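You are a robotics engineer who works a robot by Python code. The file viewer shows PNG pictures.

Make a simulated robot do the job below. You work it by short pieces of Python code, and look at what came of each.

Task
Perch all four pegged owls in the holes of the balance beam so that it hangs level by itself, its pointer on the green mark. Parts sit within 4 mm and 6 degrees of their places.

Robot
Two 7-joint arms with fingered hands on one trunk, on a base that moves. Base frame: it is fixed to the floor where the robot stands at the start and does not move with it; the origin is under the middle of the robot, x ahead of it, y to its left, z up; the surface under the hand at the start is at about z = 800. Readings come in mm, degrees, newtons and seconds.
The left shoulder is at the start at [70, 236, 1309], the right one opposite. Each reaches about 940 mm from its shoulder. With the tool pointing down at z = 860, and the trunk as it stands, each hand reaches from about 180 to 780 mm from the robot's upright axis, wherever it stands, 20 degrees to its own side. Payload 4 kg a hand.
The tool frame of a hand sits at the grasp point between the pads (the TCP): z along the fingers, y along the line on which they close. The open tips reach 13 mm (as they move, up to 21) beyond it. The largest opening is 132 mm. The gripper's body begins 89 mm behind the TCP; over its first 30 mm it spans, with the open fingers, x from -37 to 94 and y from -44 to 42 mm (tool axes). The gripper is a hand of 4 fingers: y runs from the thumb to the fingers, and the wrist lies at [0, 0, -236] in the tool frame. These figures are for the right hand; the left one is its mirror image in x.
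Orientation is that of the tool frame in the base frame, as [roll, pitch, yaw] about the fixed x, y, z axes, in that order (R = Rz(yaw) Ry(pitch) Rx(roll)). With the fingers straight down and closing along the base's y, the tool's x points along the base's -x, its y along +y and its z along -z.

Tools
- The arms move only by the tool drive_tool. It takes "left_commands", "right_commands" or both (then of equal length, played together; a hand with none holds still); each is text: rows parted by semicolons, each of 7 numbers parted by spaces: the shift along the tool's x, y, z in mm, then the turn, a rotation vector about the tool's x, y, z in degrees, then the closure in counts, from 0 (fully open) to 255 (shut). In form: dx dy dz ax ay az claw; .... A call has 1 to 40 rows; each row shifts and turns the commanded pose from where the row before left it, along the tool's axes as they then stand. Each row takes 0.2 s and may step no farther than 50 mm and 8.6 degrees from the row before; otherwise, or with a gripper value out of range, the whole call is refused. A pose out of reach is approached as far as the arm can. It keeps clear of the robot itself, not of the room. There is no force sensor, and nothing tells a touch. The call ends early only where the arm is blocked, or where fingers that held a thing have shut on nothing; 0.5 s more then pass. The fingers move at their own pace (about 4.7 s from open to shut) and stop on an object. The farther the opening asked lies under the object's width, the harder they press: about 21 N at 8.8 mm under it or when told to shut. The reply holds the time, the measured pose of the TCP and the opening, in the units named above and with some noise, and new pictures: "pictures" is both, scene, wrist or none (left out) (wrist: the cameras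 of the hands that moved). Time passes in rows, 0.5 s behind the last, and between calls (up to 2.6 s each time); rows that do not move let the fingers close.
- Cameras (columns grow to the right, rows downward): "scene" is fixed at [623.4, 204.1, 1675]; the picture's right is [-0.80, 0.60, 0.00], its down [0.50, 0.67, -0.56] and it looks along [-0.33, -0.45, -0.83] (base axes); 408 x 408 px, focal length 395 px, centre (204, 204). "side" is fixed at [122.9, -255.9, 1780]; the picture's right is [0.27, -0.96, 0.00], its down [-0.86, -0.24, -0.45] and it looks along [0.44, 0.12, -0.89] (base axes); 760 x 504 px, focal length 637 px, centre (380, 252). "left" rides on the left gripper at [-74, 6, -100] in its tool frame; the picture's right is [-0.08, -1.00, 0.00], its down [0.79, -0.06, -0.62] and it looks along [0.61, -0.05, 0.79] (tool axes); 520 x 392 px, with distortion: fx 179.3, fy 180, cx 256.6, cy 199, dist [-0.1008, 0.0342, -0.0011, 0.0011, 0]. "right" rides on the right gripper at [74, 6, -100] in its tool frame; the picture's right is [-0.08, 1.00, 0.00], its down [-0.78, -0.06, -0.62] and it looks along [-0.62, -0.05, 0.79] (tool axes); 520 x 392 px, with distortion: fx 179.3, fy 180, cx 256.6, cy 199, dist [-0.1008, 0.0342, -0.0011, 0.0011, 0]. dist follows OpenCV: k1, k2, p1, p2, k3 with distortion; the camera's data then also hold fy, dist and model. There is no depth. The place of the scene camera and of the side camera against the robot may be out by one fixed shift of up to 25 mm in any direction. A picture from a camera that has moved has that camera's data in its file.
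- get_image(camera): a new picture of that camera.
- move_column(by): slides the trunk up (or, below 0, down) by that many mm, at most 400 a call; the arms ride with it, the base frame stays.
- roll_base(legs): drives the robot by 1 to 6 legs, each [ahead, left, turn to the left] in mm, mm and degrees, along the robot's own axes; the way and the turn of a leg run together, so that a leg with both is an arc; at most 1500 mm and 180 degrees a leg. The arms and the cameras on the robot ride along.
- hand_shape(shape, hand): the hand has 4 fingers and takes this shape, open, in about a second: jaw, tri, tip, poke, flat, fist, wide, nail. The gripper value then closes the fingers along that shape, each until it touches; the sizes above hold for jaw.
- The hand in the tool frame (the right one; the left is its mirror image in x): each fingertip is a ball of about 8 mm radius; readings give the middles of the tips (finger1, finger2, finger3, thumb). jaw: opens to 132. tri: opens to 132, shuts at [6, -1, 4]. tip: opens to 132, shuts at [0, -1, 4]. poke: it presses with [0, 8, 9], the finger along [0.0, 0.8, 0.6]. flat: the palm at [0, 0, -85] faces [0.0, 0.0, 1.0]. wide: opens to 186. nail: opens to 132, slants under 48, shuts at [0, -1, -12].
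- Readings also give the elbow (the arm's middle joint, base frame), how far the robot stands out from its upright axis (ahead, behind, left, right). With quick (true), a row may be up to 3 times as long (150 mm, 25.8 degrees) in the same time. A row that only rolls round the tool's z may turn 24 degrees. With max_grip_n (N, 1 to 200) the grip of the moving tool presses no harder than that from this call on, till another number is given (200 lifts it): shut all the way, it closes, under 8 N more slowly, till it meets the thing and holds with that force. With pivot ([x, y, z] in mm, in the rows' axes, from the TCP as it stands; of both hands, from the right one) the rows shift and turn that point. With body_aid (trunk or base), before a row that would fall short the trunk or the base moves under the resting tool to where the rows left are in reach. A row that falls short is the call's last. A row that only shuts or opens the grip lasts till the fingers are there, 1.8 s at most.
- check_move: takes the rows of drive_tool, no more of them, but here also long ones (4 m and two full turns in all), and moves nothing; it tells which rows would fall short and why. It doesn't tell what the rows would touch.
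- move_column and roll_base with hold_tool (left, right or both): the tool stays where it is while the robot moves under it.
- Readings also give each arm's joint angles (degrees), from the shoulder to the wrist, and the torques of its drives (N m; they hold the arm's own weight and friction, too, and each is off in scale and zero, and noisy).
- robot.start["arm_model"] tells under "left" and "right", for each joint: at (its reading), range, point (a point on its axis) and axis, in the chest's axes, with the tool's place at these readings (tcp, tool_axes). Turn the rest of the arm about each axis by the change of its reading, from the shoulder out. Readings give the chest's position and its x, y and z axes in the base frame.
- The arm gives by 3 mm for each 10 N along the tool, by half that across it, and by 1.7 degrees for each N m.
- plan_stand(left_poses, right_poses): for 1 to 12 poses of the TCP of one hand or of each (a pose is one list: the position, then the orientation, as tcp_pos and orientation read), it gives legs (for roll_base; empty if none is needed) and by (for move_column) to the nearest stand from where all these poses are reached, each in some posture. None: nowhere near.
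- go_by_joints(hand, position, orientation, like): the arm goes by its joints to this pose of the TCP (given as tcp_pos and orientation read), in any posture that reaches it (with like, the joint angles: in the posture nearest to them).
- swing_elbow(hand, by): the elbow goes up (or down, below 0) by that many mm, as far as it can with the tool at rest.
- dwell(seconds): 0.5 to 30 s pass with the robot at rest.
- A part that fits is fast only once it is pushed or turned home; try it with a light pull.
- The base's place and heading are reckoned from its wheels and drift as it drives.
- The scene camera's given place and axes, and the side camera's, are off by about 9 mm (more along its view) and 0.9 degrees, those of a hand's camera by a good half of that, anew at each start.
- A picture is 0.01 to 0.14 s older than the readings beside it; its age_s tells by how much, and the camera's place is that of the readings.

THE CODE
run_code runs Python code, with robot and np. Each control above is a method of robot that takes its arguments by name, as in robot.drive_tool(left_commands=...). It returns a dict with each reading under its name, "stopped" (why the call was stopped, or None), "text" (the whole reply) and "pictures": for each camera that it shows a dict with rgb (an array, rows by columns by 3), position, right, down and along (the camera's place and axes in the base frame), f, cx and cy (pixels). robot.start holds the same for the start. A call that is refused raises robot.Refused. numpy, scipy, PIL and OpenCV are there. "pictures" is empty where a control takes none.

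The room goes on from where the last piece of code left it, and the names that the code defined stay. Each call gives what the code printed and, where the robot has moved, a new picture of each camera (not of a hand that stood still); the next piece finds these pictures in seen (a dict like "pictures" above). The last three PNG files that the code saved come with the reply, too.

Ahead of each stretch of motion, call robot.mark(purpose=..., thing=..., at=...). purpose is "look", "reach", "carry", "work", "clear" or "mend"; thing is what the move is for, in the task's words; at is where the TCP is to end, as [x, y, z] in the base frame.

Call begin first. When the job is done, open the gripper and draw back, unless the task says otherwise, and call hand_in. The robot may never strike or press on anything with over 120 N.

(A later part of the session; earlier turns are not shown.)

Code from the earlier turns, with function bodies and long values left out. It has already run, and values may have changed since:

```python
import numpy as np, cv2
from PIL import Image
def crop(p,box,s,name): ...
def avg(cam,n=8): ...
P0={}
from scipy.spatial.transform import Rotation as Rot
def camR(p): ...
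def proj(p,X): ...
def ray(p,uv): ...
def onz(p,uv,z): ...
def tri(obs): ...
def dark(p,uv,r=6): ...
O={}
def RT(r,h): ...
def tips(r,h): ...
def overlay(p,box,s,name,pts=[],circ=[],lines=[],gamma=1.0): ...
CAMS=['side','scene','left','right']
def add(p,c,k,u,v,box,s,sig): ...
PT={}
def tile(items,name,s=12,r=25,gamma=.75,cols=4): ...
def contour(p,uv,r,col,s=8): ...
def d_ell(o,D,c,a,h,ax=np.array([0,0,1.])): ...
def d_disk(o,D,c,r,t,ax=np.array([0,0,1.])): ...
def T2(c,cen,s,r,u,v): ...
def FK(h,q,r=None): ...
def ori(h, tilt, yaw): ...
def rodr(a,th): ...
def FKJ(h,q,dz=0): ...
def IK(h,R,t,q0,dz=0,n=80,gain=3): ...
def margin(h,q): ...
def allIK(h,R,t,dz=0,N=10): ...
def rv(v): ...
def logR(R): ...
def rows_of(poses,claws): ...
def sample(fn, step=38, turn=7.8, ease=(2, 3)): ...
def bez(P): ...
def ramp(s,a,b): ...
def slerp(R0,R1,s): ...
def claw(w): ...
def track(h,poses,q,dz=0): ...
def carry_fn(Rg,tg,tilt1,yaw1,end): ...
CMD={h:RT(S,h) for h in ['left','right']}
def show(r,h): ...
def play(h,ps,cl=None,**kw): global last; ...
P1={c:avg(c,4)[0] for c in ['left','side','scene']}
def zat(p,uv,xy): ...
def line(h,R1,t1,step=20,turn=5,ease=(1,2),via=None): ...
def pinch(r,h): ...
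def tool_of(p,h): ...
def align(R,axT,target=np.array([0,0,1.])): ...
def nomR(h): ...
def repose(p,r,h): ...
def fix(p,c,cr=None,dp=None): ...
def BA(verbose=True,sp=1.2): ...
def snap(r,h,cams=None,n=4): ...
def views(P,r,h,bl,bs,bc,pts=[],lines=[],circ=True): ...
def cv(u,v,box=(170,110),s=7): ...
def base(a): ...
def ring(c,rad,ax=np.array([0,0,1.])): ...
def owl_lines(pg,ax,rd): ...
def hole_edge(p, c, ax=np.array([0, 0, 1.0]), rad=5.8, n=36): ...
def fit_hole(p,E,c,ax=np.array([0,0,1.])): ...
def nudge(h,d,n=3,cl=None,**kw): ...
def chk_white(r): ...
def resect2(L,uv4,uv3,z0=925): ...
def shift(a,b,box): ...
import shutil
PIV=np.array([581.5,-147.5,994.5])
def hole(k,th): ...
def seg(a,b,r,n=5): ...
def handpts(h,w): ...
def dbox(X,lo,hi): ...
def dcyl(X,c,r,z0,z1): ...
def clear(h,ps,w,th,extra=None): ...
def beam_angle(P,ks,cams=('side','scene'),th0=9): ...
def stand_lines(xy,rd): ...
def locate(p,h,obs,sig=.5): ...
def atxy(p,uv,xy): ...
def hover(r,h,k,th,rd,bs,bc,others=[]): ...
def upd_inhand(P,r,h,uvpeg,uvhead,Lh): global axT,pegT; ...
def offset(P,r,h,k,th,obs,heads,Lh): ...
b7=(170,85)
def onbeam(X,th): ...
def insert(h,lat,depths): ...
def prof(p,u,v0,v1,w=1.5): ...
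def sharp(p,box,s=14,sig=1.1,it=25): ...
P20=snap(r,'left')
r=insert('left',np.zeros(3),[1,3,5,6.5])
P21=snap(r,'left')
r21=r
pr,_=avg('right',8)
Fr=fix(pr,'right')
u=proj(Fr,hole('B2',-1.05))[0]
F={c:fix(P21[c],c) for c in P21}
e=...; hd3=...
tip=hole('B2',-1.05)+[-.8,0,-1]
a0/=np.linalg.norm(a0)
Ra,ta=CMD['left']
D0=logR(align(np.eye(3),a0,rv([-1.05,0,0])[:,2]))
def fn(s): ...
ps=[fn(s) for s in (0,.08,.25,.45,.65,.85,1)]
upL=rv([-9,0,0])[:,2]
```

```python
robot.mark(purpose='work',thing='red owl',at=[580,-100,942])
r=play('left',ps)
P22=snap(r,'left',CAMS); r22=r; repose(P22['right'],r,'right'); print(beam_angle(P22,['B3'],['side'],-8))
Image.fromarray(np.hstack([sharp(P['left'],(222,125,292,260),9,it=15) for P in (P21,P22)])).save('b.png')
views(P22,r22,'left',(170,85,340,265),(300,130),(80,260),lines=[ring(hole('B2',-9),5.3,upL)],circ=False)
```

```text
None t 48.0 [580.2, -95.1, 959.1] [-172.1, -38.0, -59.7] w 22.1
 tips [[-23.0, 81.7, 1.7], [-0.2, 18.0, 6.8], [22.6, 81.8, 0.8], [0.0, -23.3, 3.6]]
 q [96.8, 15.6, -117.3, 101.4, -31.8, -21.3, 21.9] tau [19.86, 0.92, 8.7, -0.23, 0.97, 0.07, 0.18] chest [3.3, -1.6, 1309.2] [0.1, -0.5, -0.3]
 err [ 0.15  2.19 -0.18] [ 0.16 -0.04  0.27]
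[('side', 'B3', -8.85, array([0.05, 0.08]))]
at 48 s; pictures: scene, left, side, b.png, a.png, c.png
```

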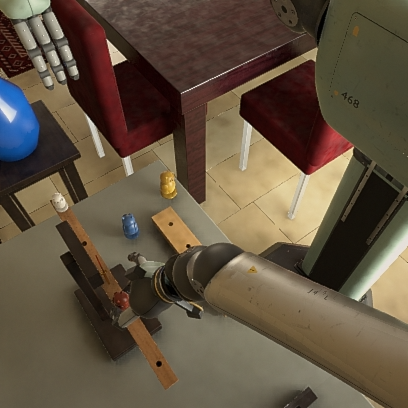

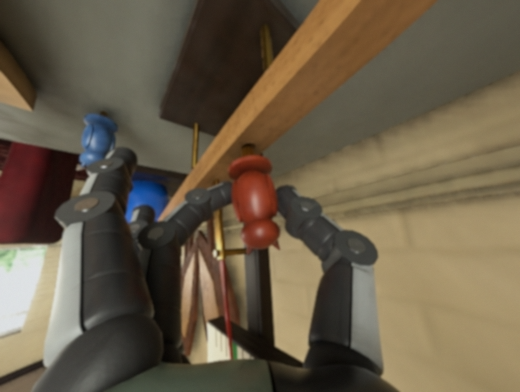

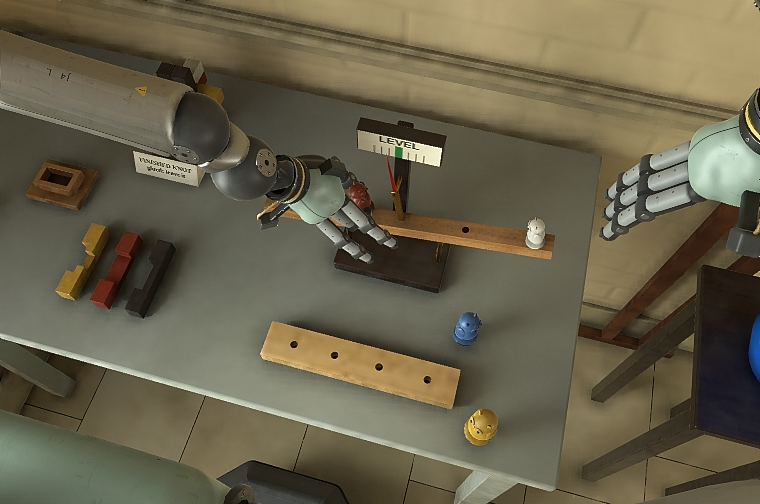

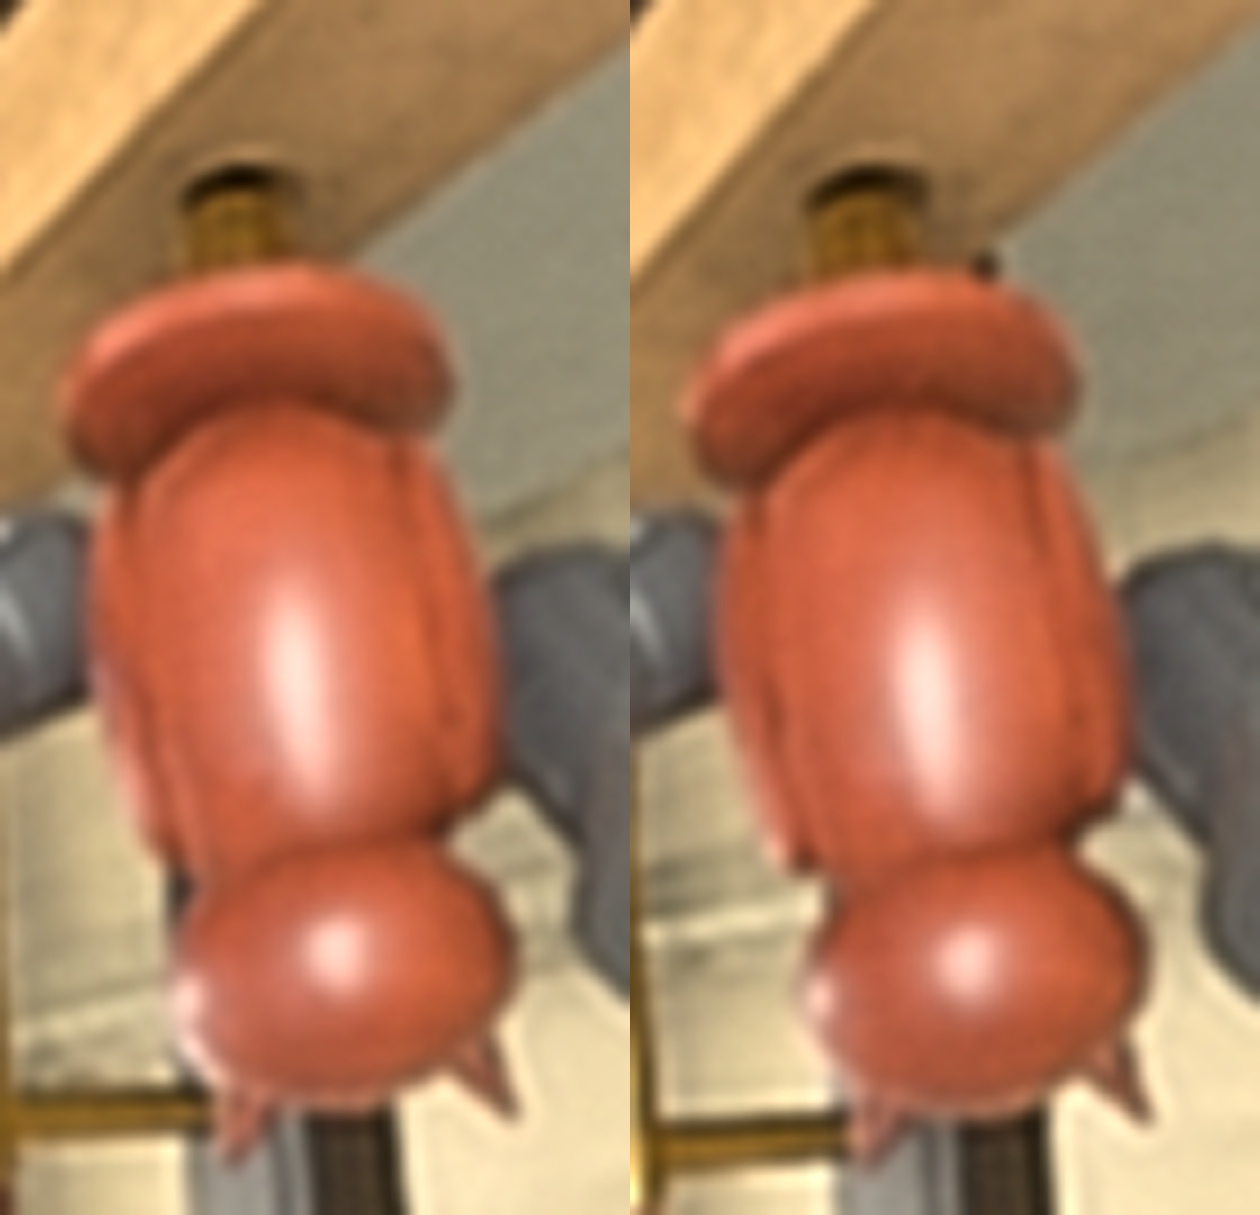

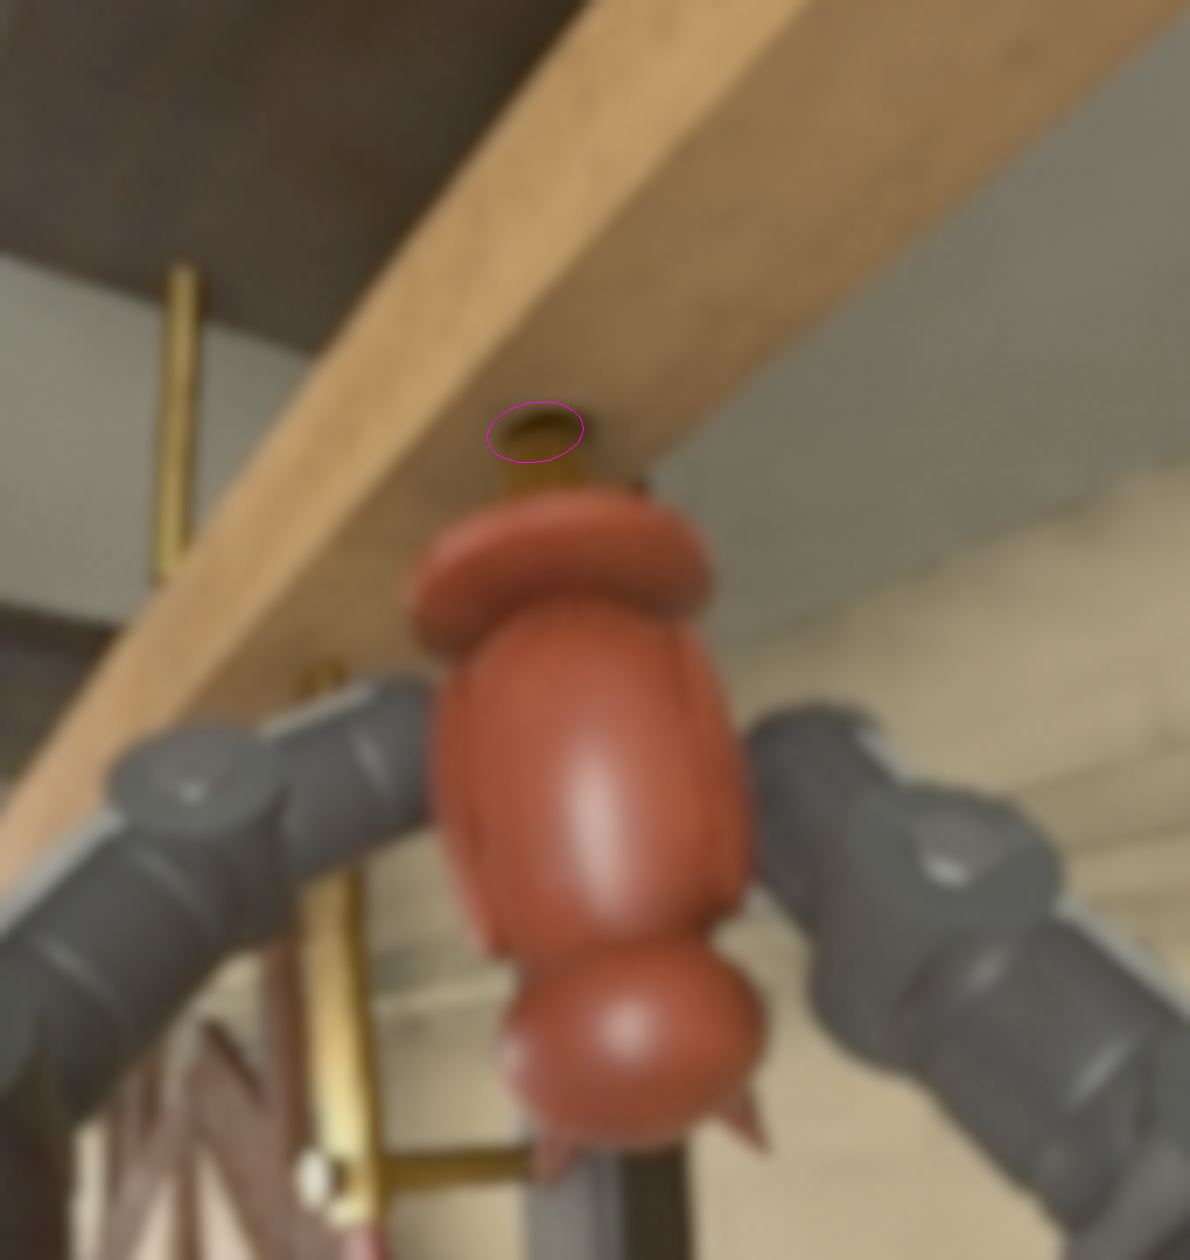

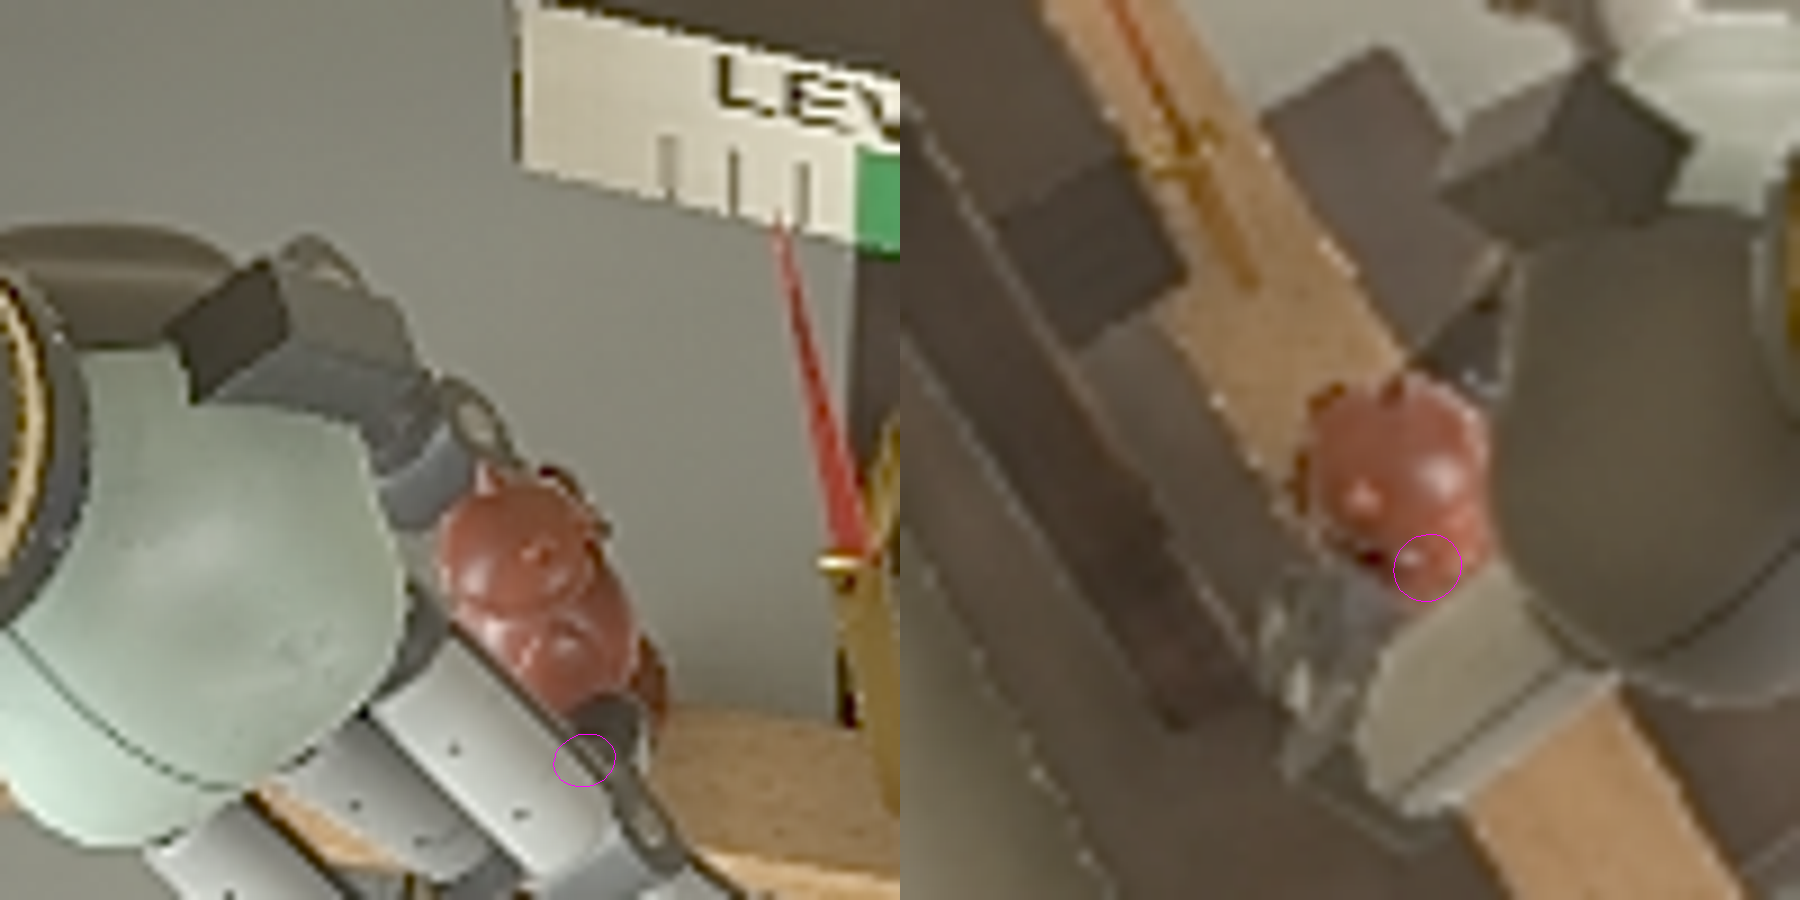

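```python
up=upL
r=insert('left',np.array([.7,0,0]),[.6,2,3.4,4.2])
P23=snap(r,'left',CAMS); r23=r; repose(P23['right'],r,'right'); print(beam_angle(P23,['B3'],['side'],-8))
Image.fromarray(np.hstack([sharp(P['left'],(222,125,292,260),9,it=15) for P in (P22,P23)])).save('b.png')
```

```text
None t 49.3 [581.8, -96.7, 955.0] [-171.9, -37.7, -59.7] w 18.3
 tips [[-23.0, 81.7, 1.7], [-0.2, 13.2, 5.8], [22.6, 81.8, 0.8], [-0.6, -18.7, 2.8]]
 q [96.3, 15.2, -117.5, 100.7, -31.4, -21.3, 21.4] tau [21.02, 1.11, 8.83, -0.02, 0.85, -0.13, 0.21] chest [3.7, -2.1, 1309.2] [0.1, -0.5, -0.3]
 err [ 1.05  1.25 -0.14] [ 0.5  -0.02  0.39]
[('side', 'B3', -4.48, array([0.95, 1.99]))]
at 50 s; pictures: scene, left, side, b.png
```

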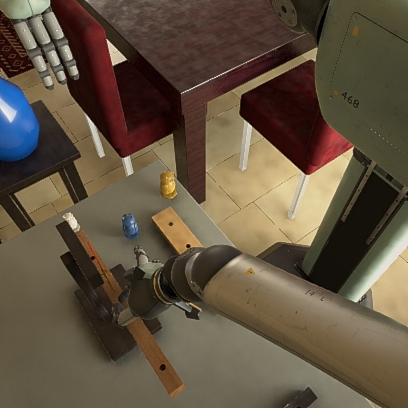

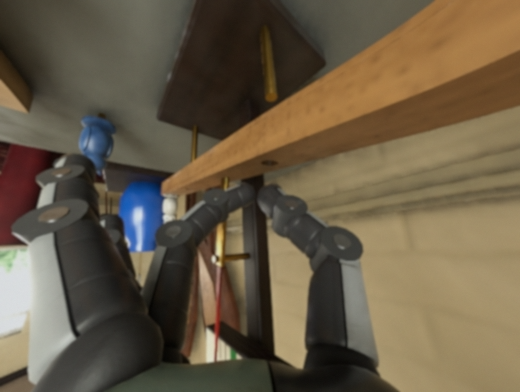

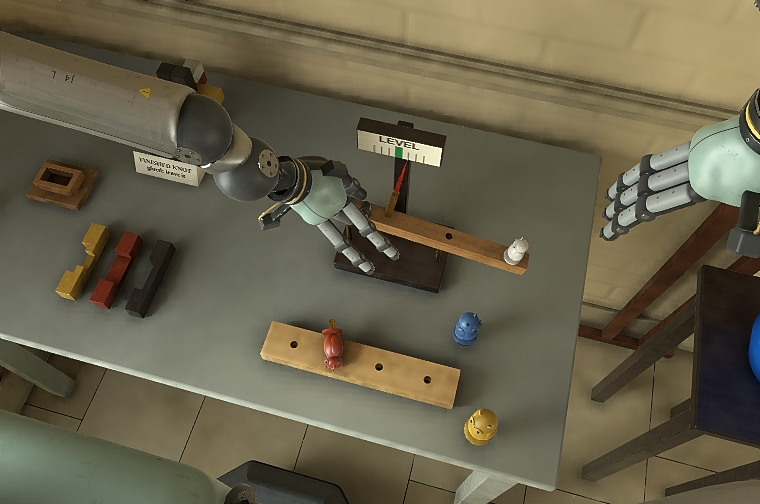

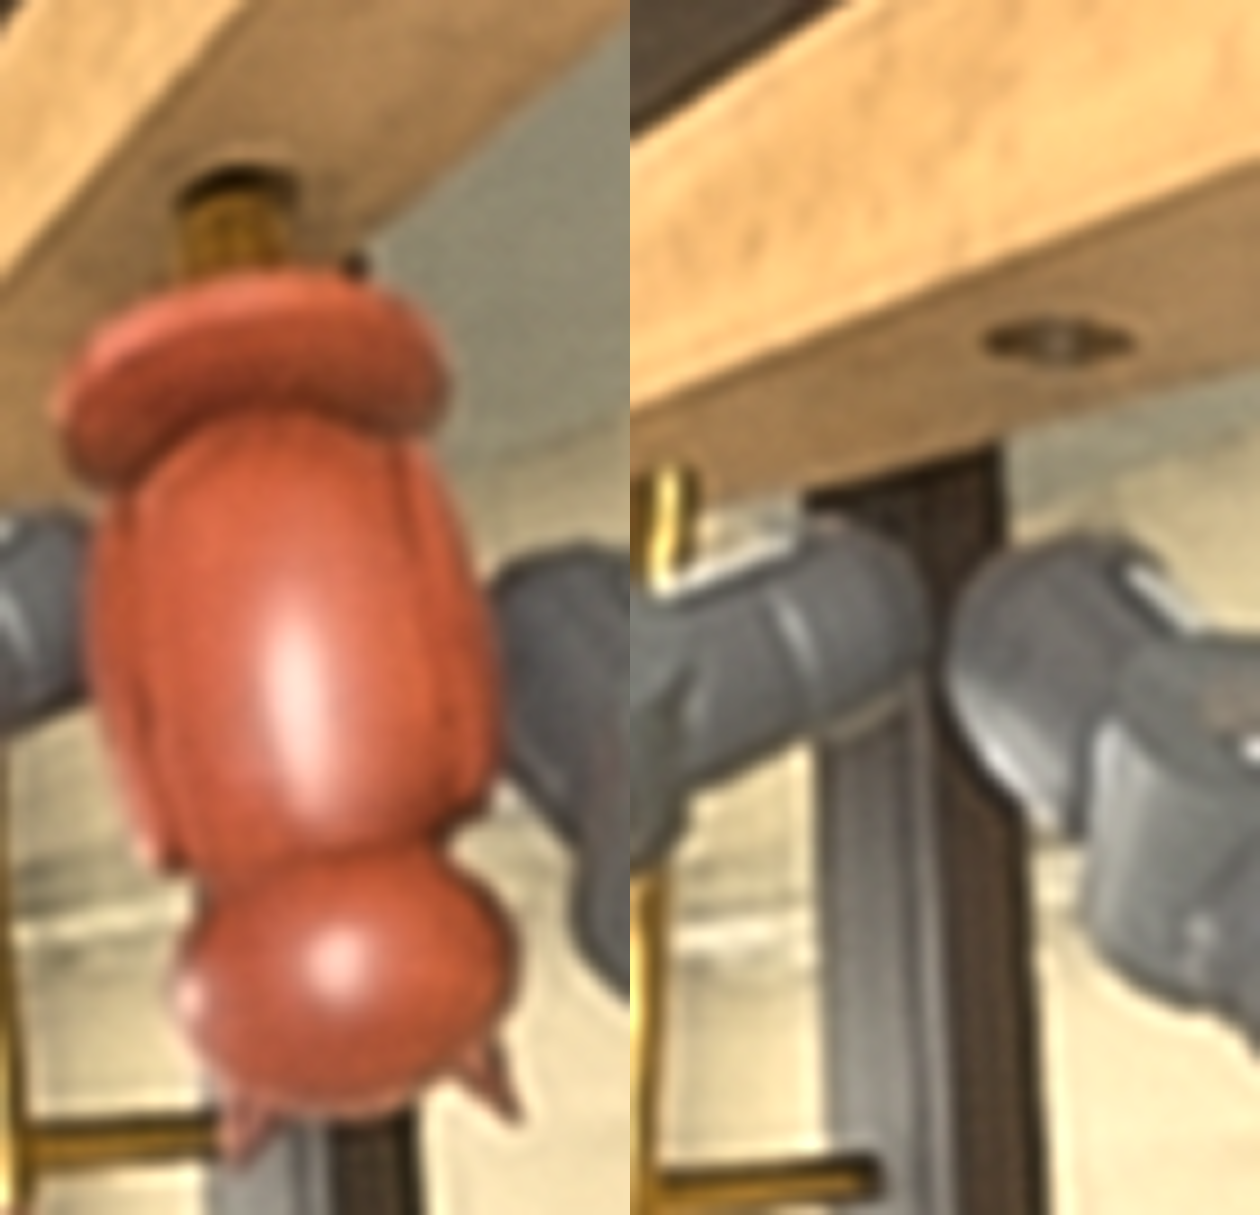

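```python
P24=snap(r23,'left',CAMS,6); repose(P24['right'],r23,'right')
g=robot.get_image(camera='side'); print(g['taken'],g['pictures']['side']['age_s'])
a=overlay(P23['side'],(250,130,450,400),3.5,None,gamma=.7); b=overlay(P24['side'],(250,130,450,400),3.5,None,gamma=.7); Image.fromarray(np.hstack([a,b])).save('a.png')
a=overlay(P24['side'],(295,308,370,383),10,None,gamma=.7); b=overlay(P24['right'],(385,0,460,75),10,None,gamma=.7); Image.fromarray(np.hstack([a,b])).save('b.png')
print(beam_angle(P24,['B3'],['side'],9)); print([dark(P24['side'],O[k]['side'],6)-O[k]['side'] for k in ['R1','R3','R4']], shift(P0['side'],P24['side'],(405,262,448,296)))
```

```text
0.086
[('side', 'B3', 8.99, array([0.03, 0.11]))]
[array([ 0.  , -0.01]), array([ 0., -0.]), array([-0.01, -0.  ])] (array([0., 0.]), 0.9968434572219849)
at 50 s; pictures: a.png, b.png
```

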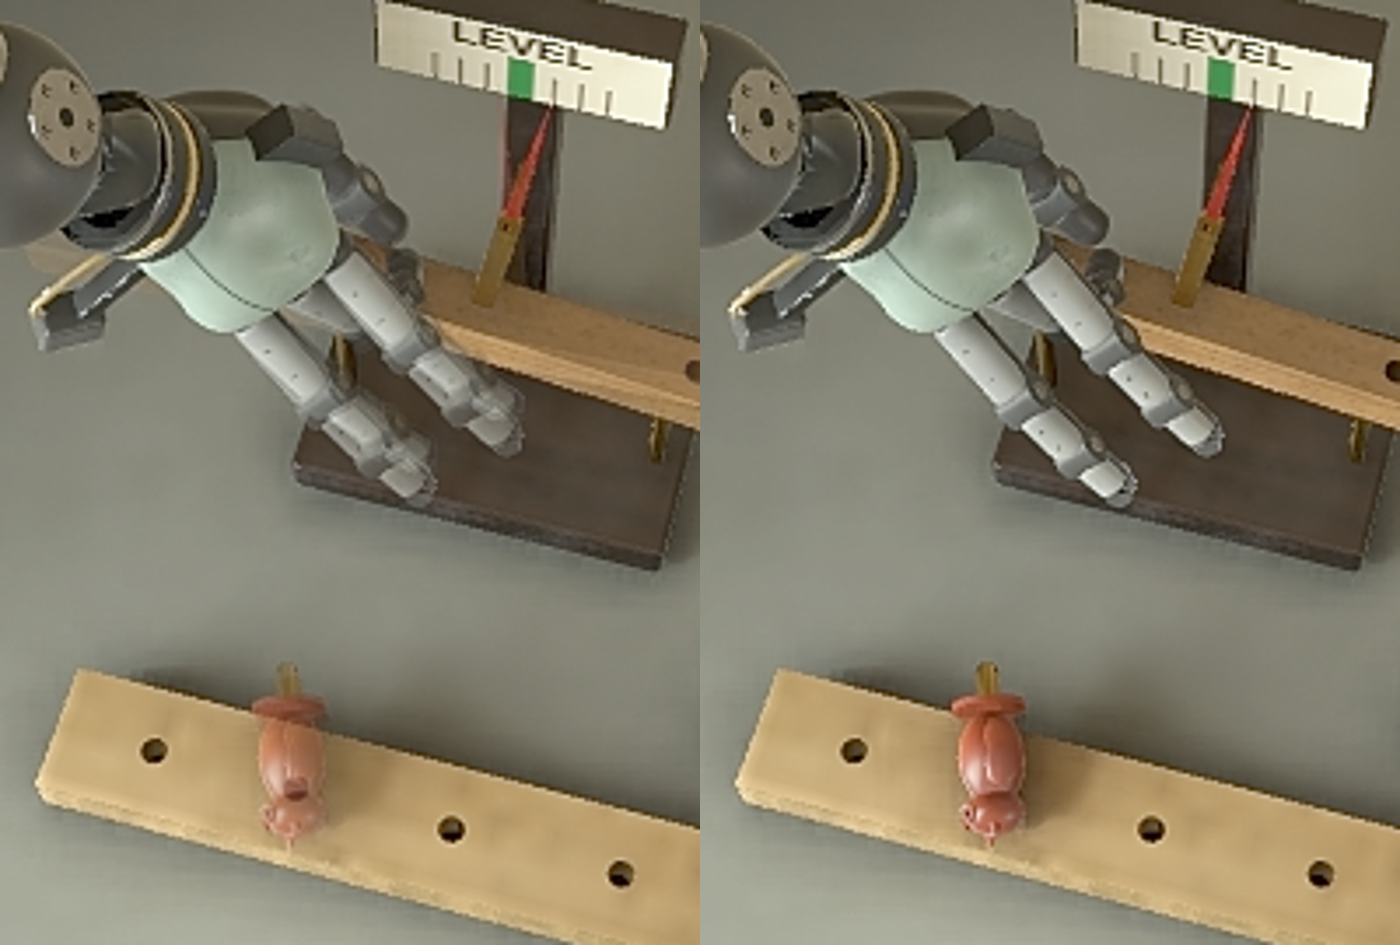

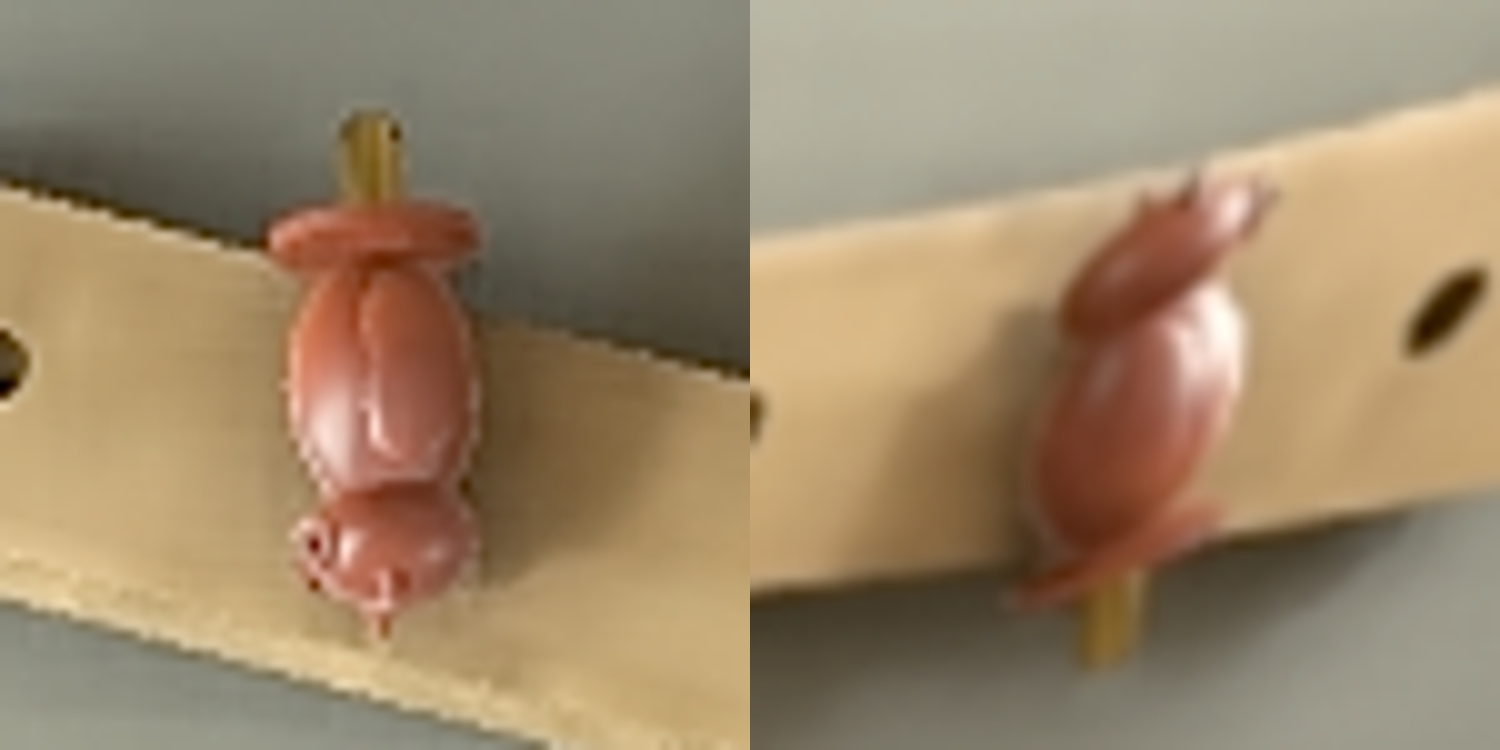

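```python
F={c:fix(P24[c],c) for c in P24}
locate(P24['right'],'right',[(PT[k],dark(P24['right'],proj(F['right'],PT[k])[0],7),.3) for k in ['R1','R3','R4']]); F['right']=fix(P24['right'],'right')
RD={}
for n,(a,b) in dict(peg=((370,118),(357,668)),disk=((374,236),(372,556)),body=((383,385),(388,410)),head=((392,545),(412,262)),ear=((382,636),(447,168))).items():
    RD[n],e=tri([(F['side'],cv(*a,(295,308),10)),(F['right'],cv(*b,(385,0),10))]); print(n,RD[n],e,onz(F['side'],cv(*a,(295,308),10),838.5))
a=RD['peg']-RD['head']; az=np.degrees(np.arctan2(a[1],a[0])); print(az,np.degrees(np.arcsin(a[2]/np.linalg.norm(a))))
for h in ['left','right']:
    for al in [15,25,35,45]:
        print(h,al,[(q.round().tolist(),round(margin(h,q))) for q in allIK(h,ori(h,al,az)@rv([0,0,180]),RD['body']+[0,0,3],N=16)[:3]])
for tl_ in [45,55]:
  for yaw in [-10,0,15,30]:
    print('right B2',tl_,yaw,[(q.round().tolist(),round(margin('right',q))) for q in allIK('right',rv([9,0,0])@ori('right',tl_,yaw),(580,-85,965),N=12)[:2]])
```

```text
pose offset [-1.62  0.14  0.1   0.01  0.07  0.01] res [ 0.   0.1  0.  -0.2 -0.  -0.1]
peg [430.   -89.78 842.02] [array([-0. , -0.2]), array([-0.1, -0.2])] [430.98 -89.29 838.5 ]
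disk [411.44 -96.21 842.29] [array([0. , 0.1]), array([0.1, 0.1])] [412.84 -95.49 838.5 ]
body [ 389.02 -104.58  841.68] [array([0.1, 0.4]), array([0.3, 0.5])] [ 390.53 -103.75  838.5 ]
head [ 367.04 -112.31  839.49] [array([-0. , -0.2]), array([-0.1, -0.2])] [ 367.09 -112.31  838.5 ]
ear [ 354.44 -114.24  838.37] [array([-0.2, -0.8]), array([-0.6, -0.8])] [ 353.41 -114.93  838.5 ]
19.689889376665977 2.1649578430464675
left 15 [([85.0, -17.0, -116.0, 92.0, -75.0, -17.0, -50.0], 6), ([31.0, -1.0, -83.0, 96.0, 48.0, -111.0, 144.0], 4), ([9.0, -12.0, -43.0, 96.0, -50.0, -111.0, -159.0], 4)]
left 25 [([35.0, 0.0, -91.0, 98.0, 37.0, -109.0, 162.0], 6), ([15.0, -6.0, -57.0, 97.0, -48.0, -111.0, -148.0], 4)]
left 35 [([23.0, -3.0, -70.0, 96.0, -44.0, -112.0, -139.0], 3), ([47.0, -4.0, -111.0, 94.0, 53.0, -113.0, 164.0], 2)]
left 45 [([30.0, -3.0, -84.0, 93.0, -38.0, -114.0, -133.0], 1)]
right 15 [([78.0, 33.0, -111.0, 125.0, -66.0, -38.0, -113.0], 18), ([-15.0, 1.0, -16.0, 127.0, -16.0, -98.0, 101.0], 17), ([-6.0, 18.0, -38.0, 127.0, 33.0, -98.0, 80.0], 17)]
right 25 [([-20.0, 8.0, -15.0, 130.0, -29.0, -84.0, 117.0], 14), ([-18.0, 15.0, -28.0, 131.0, 12.0, -83.0, 90.0], 13)]
right 35 [([77.0, 41.0, -130.0, 132.0, -18.0, -66.0, -148.0], 12), ([-15.0, 33.0, -38.0, 132.0, 7.0, -68.0, 114.0], 12), ([169.0, 142.0, 138.0, 132.0, 4.0, -68.0, 123.0], 1)]
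right 45 [([-25.0, 29.0, -36.0, 131.0, 20.0, -51.0, 96.0], 13)]
right B2 45 -10 [([29.0, 25.0, -60.0, 117.0, 42.0, -87.0, -56.0], 27), ([90.0, 24.0, -109.0, 114.0, -72.0, -51.0, 102.0], 12)]
right B2 45 0 [([12.0, 18.0, -32.0, 120.0, -5.0, -79.0, -43.0], 24), ([73.0, 37.0, -90.0, 117.0, -60.0, -58.0, 66.0], 24)]
right B2 45 15 [([17.0, 25.0, -24.0, 119.0, -53.0, -62.0, -9.0], 25), ([68.0, 48.0, -90.0, 120.0, -34.0, -48.0, 30.0], 24)]
right B2 45 30 [([22.0, 35.0, -28.0, 116.0, -53.0, -42.0, -13.0], 28), ([51.0, 52.0, -70.0, 118.0, -32.0, -34.0, 3.0], 26)]
right B2 55 -10 [([47.0, 34.0, -71.0, 117.0, -42.0, -85.0, 39.0], 27), ([7.0, -3.0, -40.0, 115.0, 72.0, -55.0, -116.0], 12)]
right B2 55 0 [([14.0, 23.0, -51.0, 120.0, 43.0, -66.0, -73.0], 24), ([78.0, 38.0, -106.0, 120.0, -34.0, -70.0, 54.0], 24)]
right B2 55 15 [([11.0, 34.0, -37.0, 122.0, -10.0, -55.0, -35.0], 22)]
right B2 55 30 [([14.0, 41.0, -33.0, 119.0, -27.0, -37.0, -28.0], 25), ([54.0, 56.0, -86.0, 119.0, -4.0, -33.0, -9.0], 25)]
at 50 s; pictures: none, as the robot has not moved
```

```python
for dx in [0,100]:
  for dz in [-250,-120,0,100]:
    for al in [20,35]:
        print('back',dx,'dz',dz,'al',al,[(q.round().tolist(),round(margin('left',q))) for q in allIK('left',ori('left',al,az)@rv([0,0,180]),RD['body']+[dx,0,3],dz,N=14)[:2]])
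for al in [0,20,30]:
    print('cam on head side',al,[(q.round().tolist(),round(margin('left',q))) for q in allIK('left',ori('left',al,az),RD['body']+[0,0,3],N=14)[:3]])
    print('  right',al,[(q.round().tolist(),round(margin('right',q))) for q in allIK('right',ori('right',al,az),RD['body']+[0,0,3],N=14)[:3]])
overlay(P24['right'],(0,0,520,392),2.5,'a.png',gamma=.7); overlay(P1['scene'],(0,0,408,408),3,'b.png',gamma=.7)
```

```text
back 0 dz -250 al 20 [([133.0, -16.0, -106.0, 109.0, -67.0, 19.0, -38.0], 7)]
back 0 dz -250 al 35 []
back 0 dz -120 al 20 [([111.0, -21.0, -113.0, 104.0, -72.0, -0.0, -37.0], 2)]
back 0 dz -120 al 35 []
back 0 dz 0 al 20 [([12.0, -9.0, -50.0, 96.0, -49.0, -111.0, -153.0], 4), ([35.0, -1.0, -90.0, 96.0, 50.0, -111.0, 149.0], 4)]
back 0 dz 0 al 35 [([23.0, -3.0, -71.0, 96.0, -43.0, -111.0, -140.0], 4), ([47.0, -4.0, -111.0, 94.0, 53.0, -113.0, 164.0], 2)]
back 0 dz 100 al 20 [([23.0, -4.0, -63.0, 79.0, -60.0, -92.0, -128.0], 19), ([22.0, -5.0, -85.0, 79.0, 61.0, -92.0, 132.0], 18)]
back 0 dz 100 al 35 [([31.0, -4.0, -84.0, 78.0, -51.0, -95.0, -118.0], 19)]
back 100 dz -250 al 20 [([126.0, -14.0, -112.0, 93.0, -69.0, 17.0, -56.0], 9)]
back 100 dz -250 al 35 [([130.0, -22.0, -113.0, 97.0, -74.0, 8.0, -46.0], 1)]
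back 100 dz -120 al 20 [([105.0, -16.0, -115.0, 88.0, -72.0, -1.0, -57.0], 7)]
back 100 dz -120 al 35 []
back 100 dz 0 al 20 [([33.0, -6.0, -74.0, 81.0, 52.0, -102.0, 130.0], 13), ([24.0, -14.0, -40.0, 79.0, -62.0, -103.0, -148.0], 9)]
back 100 dz 0 al 35 [([32.0, -6.0, -63.0, 82.0, -54.0, -102.0, -136.0], 13), ([42.0, -5.0, -95.0, 81.0, 58.0, -102.0, 143.0], 13)]
back 100 dz 100 al 20 [([43.0, -8.0, -73.0, 60.0, -66.0, -70.0, -117.0], 15), ([21.0, -13.0, -63.0, 65.0, 50.0, -80.0, 123.0], 10)]
back 100 dz 100 al 35 [([44.0, -9.0, -86.0, 63.0, -55.0, -79.0, -115.0], 14), ([24.0, -13.0, -80.0, 61.0, 62.0, -75.0, 128.0], 10)]
cam on head side 0 [([83.0, -8.0, -110.0, 88.0, -71.0, -7.0, 116.0], 13), ([12.0, -9.0, -49.0, 96.0, 9.0, -111.0, -29.0], 4)]
  right 0 [([85.0, 26.0, -114.0, 115.0, -68.0, -15.0, 67.0], 16)]
cam on head side 20 [([19.0, -2.0, -65.0, 100.0, -12.0, -107.0, 5.0], 8), ([84.0, -19.0, -117.0, 91.0, -79.0, -21.0, 133.0], 4)]
  right 20 [([71.0, 37.0, -106.0, 127.0, -67.0, -47.0, 63.0], 17)]
cam on head side 30 [([31.0, 1.0, -84.0, 99.0, 4.0, -108.0, 7.0], 7)]
  right 30 [([2.0, 36.0, -36.0, 130.0, -56.0, -72.0, -2.0], 14), ([50.0, 46.0, -91.0, 131.0, -53.0, -64.0, 37.0], 13)]
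at 50 s; pictures: a.png, b.png
```

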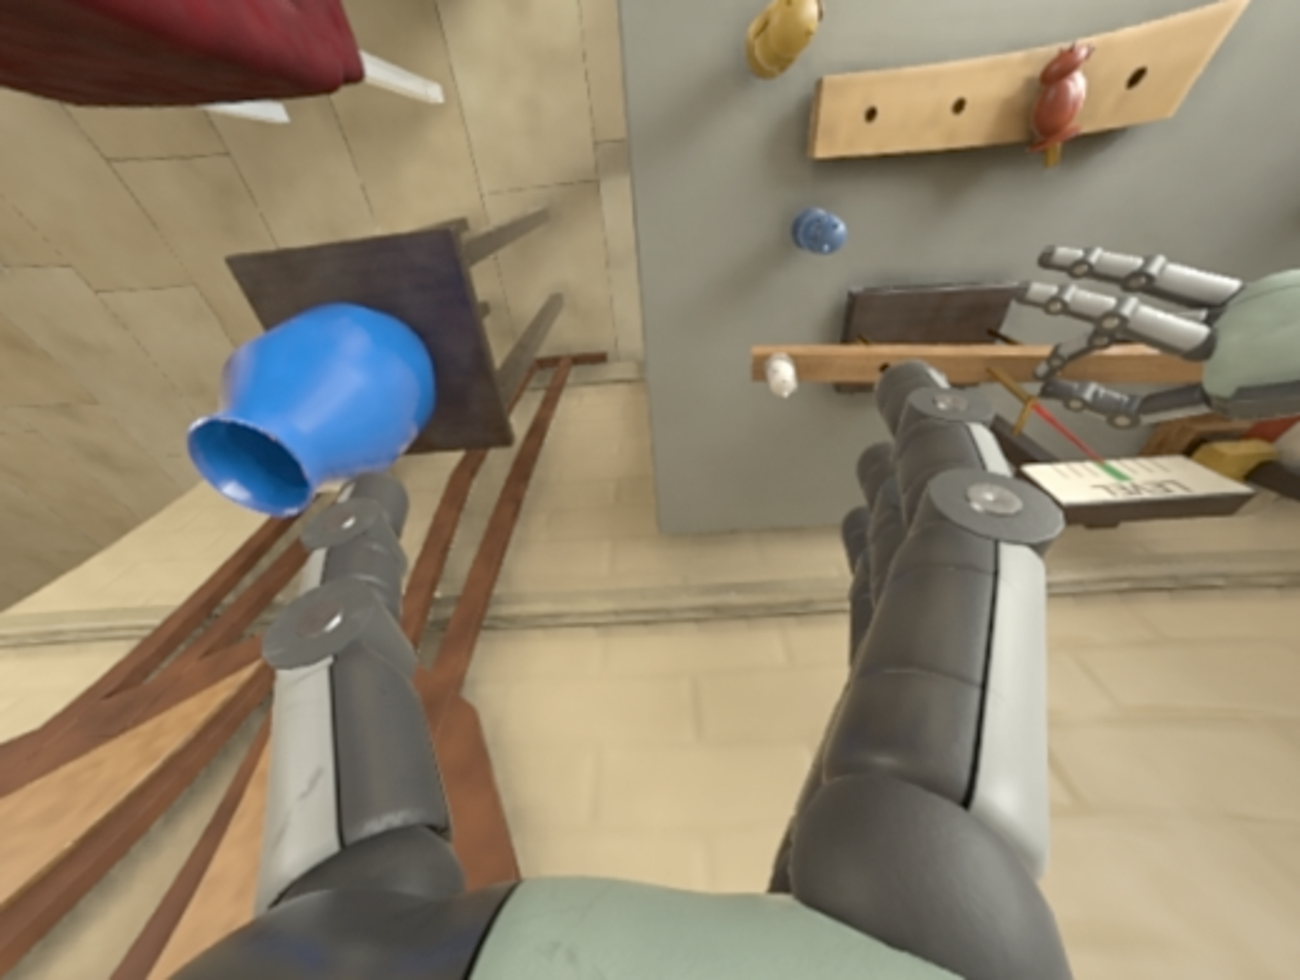

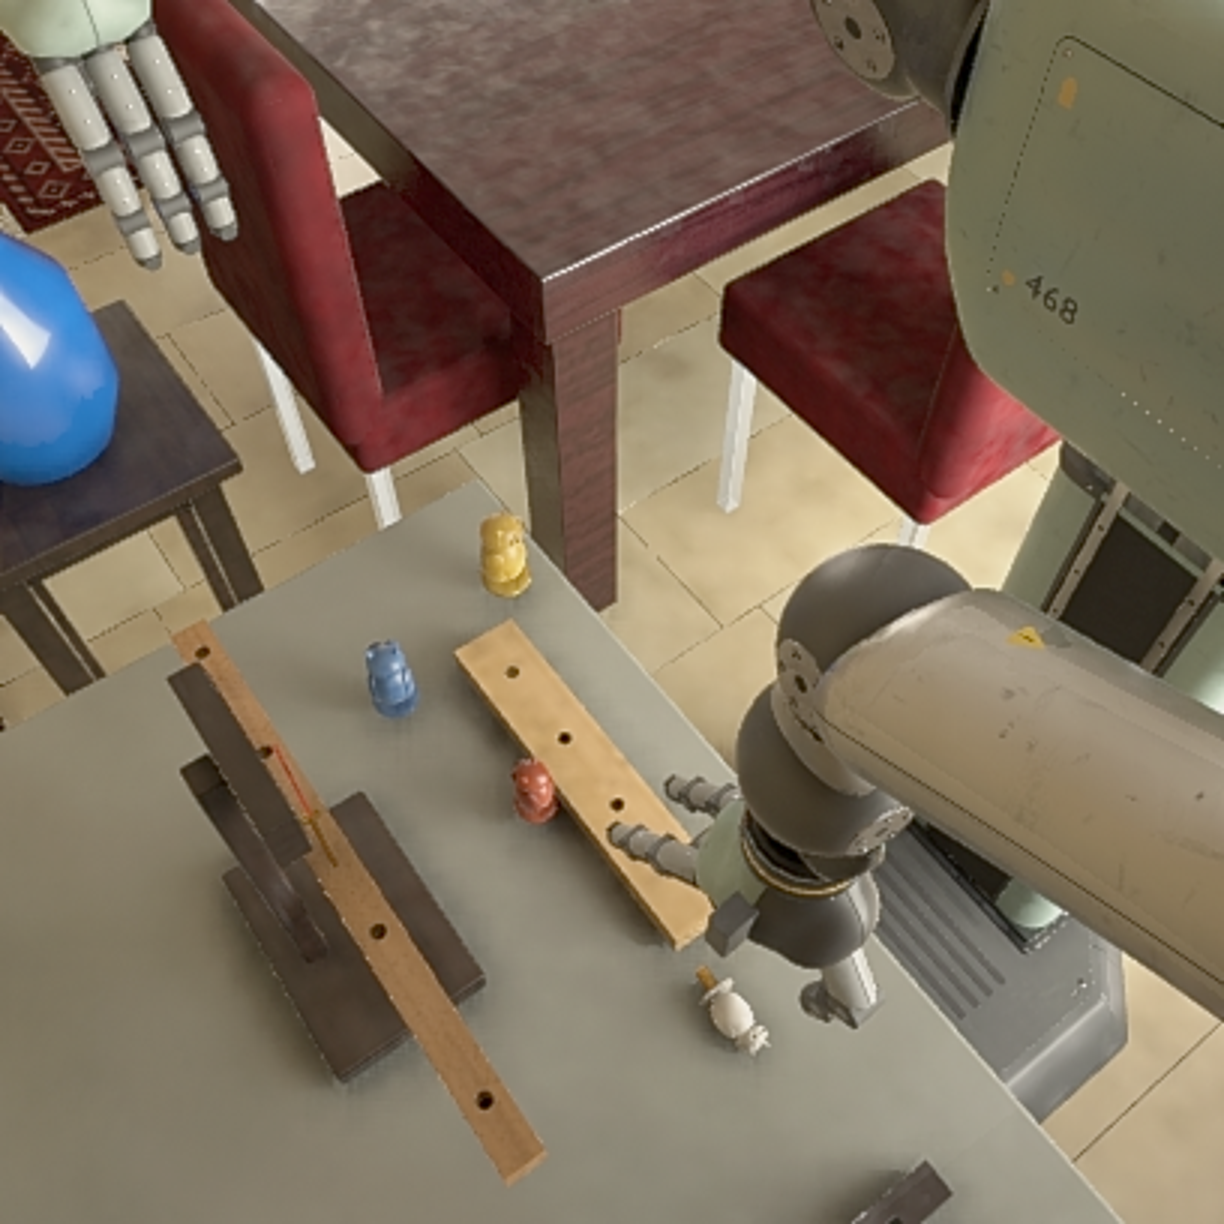

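```python
al=35; ar=np.array([np.cos(np.radians(az)),np.sin(np.radians(az)),0])
Rg=rv(2*ar)@ori('left',al,az)@rv([0,0,180]); print(Rg)
tg=np.array([389.8,-104.2,840])-Rg@np.array([0,-.7,4.5]); pre=tg+[0,0,45]
Ra,ta=CMD['left']
def blend(Ra,Rb,pa,pb):
    def base(a):
        p=np.array(pa)*(1-a)+np.array(pb)*a; return ori('left',p[0],p[1])@rv([0,0,p[2]])
    e0=logR(Ra@base(0).T); e1=logR(Rb@base(1).T)
    return lambda a: rv(e0*(1-a)+e1*a)@base(a)
for roll in [180,-180]:
    fR=blend(Ra,Rg,(38,-50,0),(al,az,roll)); pos=bez([ta,ta+[-60,40,70],(400,-40,1030),pre+[0,10,60],pre])
    ps=sample(lambda s:(fR(ramp(s,.1,.97)),pos(s)),turn=8.2); print(roll,len(ps),clear('left',ps,50,9))
    for dz in [0,100]: print(track('left',ps+[(Rg,tg)],r23['left_joint angles'],dz)[::-4][::-1].round())
    if len(ps)<=40: print(robot.check_move(left_commands=rows_of(ps+[(Rg,tg)],150))['text'])
def eul(R): return Rot.from_matrix(R).as_euler('xyz',degrees=True).tolist()
print(robot.plan_stand(left_poses=[tg.tolist()+eul(Rg),pre.tolist()+eul(Rg),[580,-85,960]+eul(rv([9,0,0])@ori('left',55,-55))]))
```

```text
[[-0.78 -0.34  0.53]
 [-0.26  0.94  0.22]
 [-0.57  0.03 -0.82]]
180 21 {'table': 69, 'rack': 46, 'plate': 113, 'dial': 37, 'beam': 14, 'stem': 21, 'white': 168, 'blue': 110, 'yellow': 140}
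[[  88.   20. -106.  101.  -39.  -24.   15.    0.   41.]
 [  90.   20. -100.  118.  -60.  -39.   14.    0.   24.]
 [ 107.   -3. -114.  125.  -72.  -36.   26.    0.   12.]
 [ 111.  -23. -118.  118.  -77.  -24.   15.    2.    0.]
 [  97.  -23. -119.  100.  -84.  -19.  -18.   55.    0.]
 [  82.  -23. -125.   86.  -84.  -26.  -34.   73.    0.]]
[[  76.   18. -109.   92.  -28.  -27.    2.    0.   38.]
 [  71.   23.  -99.  111.  -45.  -49.  -10.    0.   33.]
 [  76.    5. -107.  114.  -79.  -58.    7.    0.    5.]
 [  88.  -21. -125.  105.  -82.  -40.    9.    0.    2.]
 [  76.  -23. -126.   85.  -84.  -35.  -26.   49.    0.]
 [  57.  -23. -121.   65.  -84.  -49.  -53.   29.    0.]]
left hand would fall short: row 14, 15, 16, 17 (row 14: the arm would meet the robot's body; short by 7.0 mm and 4.0 degrees; another posture of the arm reaches the last pose; with body_aid the robot looks for a place from which the rows are in reach)
left fingertips at the last pose, as now bent (base frame): [[365.0, -6.0, 869.0], [388.0, -97.0, 839.0], [329.0, -18.0, 843.0], [393.0, -115.0, 840.0]]
-180 35 {'table': 69, 'rack': 46, 'plate': 113, 'dial': 37, 'beam': 14, 'stem': 21, 'white': 168, 'blue': 110, 'yellow': 140}
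[[  85.   23.  -98.  109.  -49.  -30.   25.    0.   35.]
 [  83.   21.  -92.  117.  -64.  -40.   70.    0.   20.]
 [  94.   12. -102.  122.  -71.  -41.  125.    0.   13.]
 [  98.    1. -106.  124.  -82.  -40.  172.   23.    0.]
 [  96.  -10. -108.  122.  -84.  -40.  172.  197.    0.]
 [  90.  -23. -115.  120.  -84.  -48.  172.  389.    0.]
 [  23.    1.  -68.  113.  -31. -115.  160.   11.    0.]
 [  44.   -0.  -97.  105.   26. -115.  167.   16.    0.]
 [  45.   -4. -108.   94.   46. -113.  166.    0.    2.]]
[[  70.   23.  -98.  101.  -36.  -36.    7.    0.   43.]
 [  57.   24.  -83.  109.  -49.  -52.   38.    0.   35.]
 [  44.   20.  -71.  113.  -66.  -68.   75.    0.   18.]
 [  25.   15.  -60.  117.  -51.  -86.   78.    0.   27.]
 [  30.   16.  -74.  116.  -27.  -94.  101.    0.   21.]
 [  36.   12.  -89.  111.   -5.  -99.  124.    0.   16.]
 [  41.    6. -102.  103.   24. -103.  141.    0.   12.]
 [  42.   -3. -110.   90.   50. -107.  154.    0.    8.]
 [  33.   -8. -109.   74.   62.  -97.  151.    0.   15.]]
left hand would fall short: row 15, 16, 17, 18, 19, 20, 21, 22, 23, 24, 25, 26, 27, 28, 29, 30, 31, 32 (row 15: joint 5, 7 at its end (1 is at the shoulder); short by 4.0 mm and 3.0 degrees; another posture of the arm reaches the last pose; with body_aid the robot looks for a place from which the rows are in reach)
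left fingertips at the last pose, as now bent (base frame): [[365.0, -6.0, 869.0], [388.0, -97.0, 839.0], [329.0, -18.0, 843.0], [393.0, -115.0, 840.0]]
{'stopped': None, 'text': 'legs: []\nby: 100.0', 'legs': [], 'by': 100.0, 'pictures': {}}
at 50 s; pictures: scene, side
```

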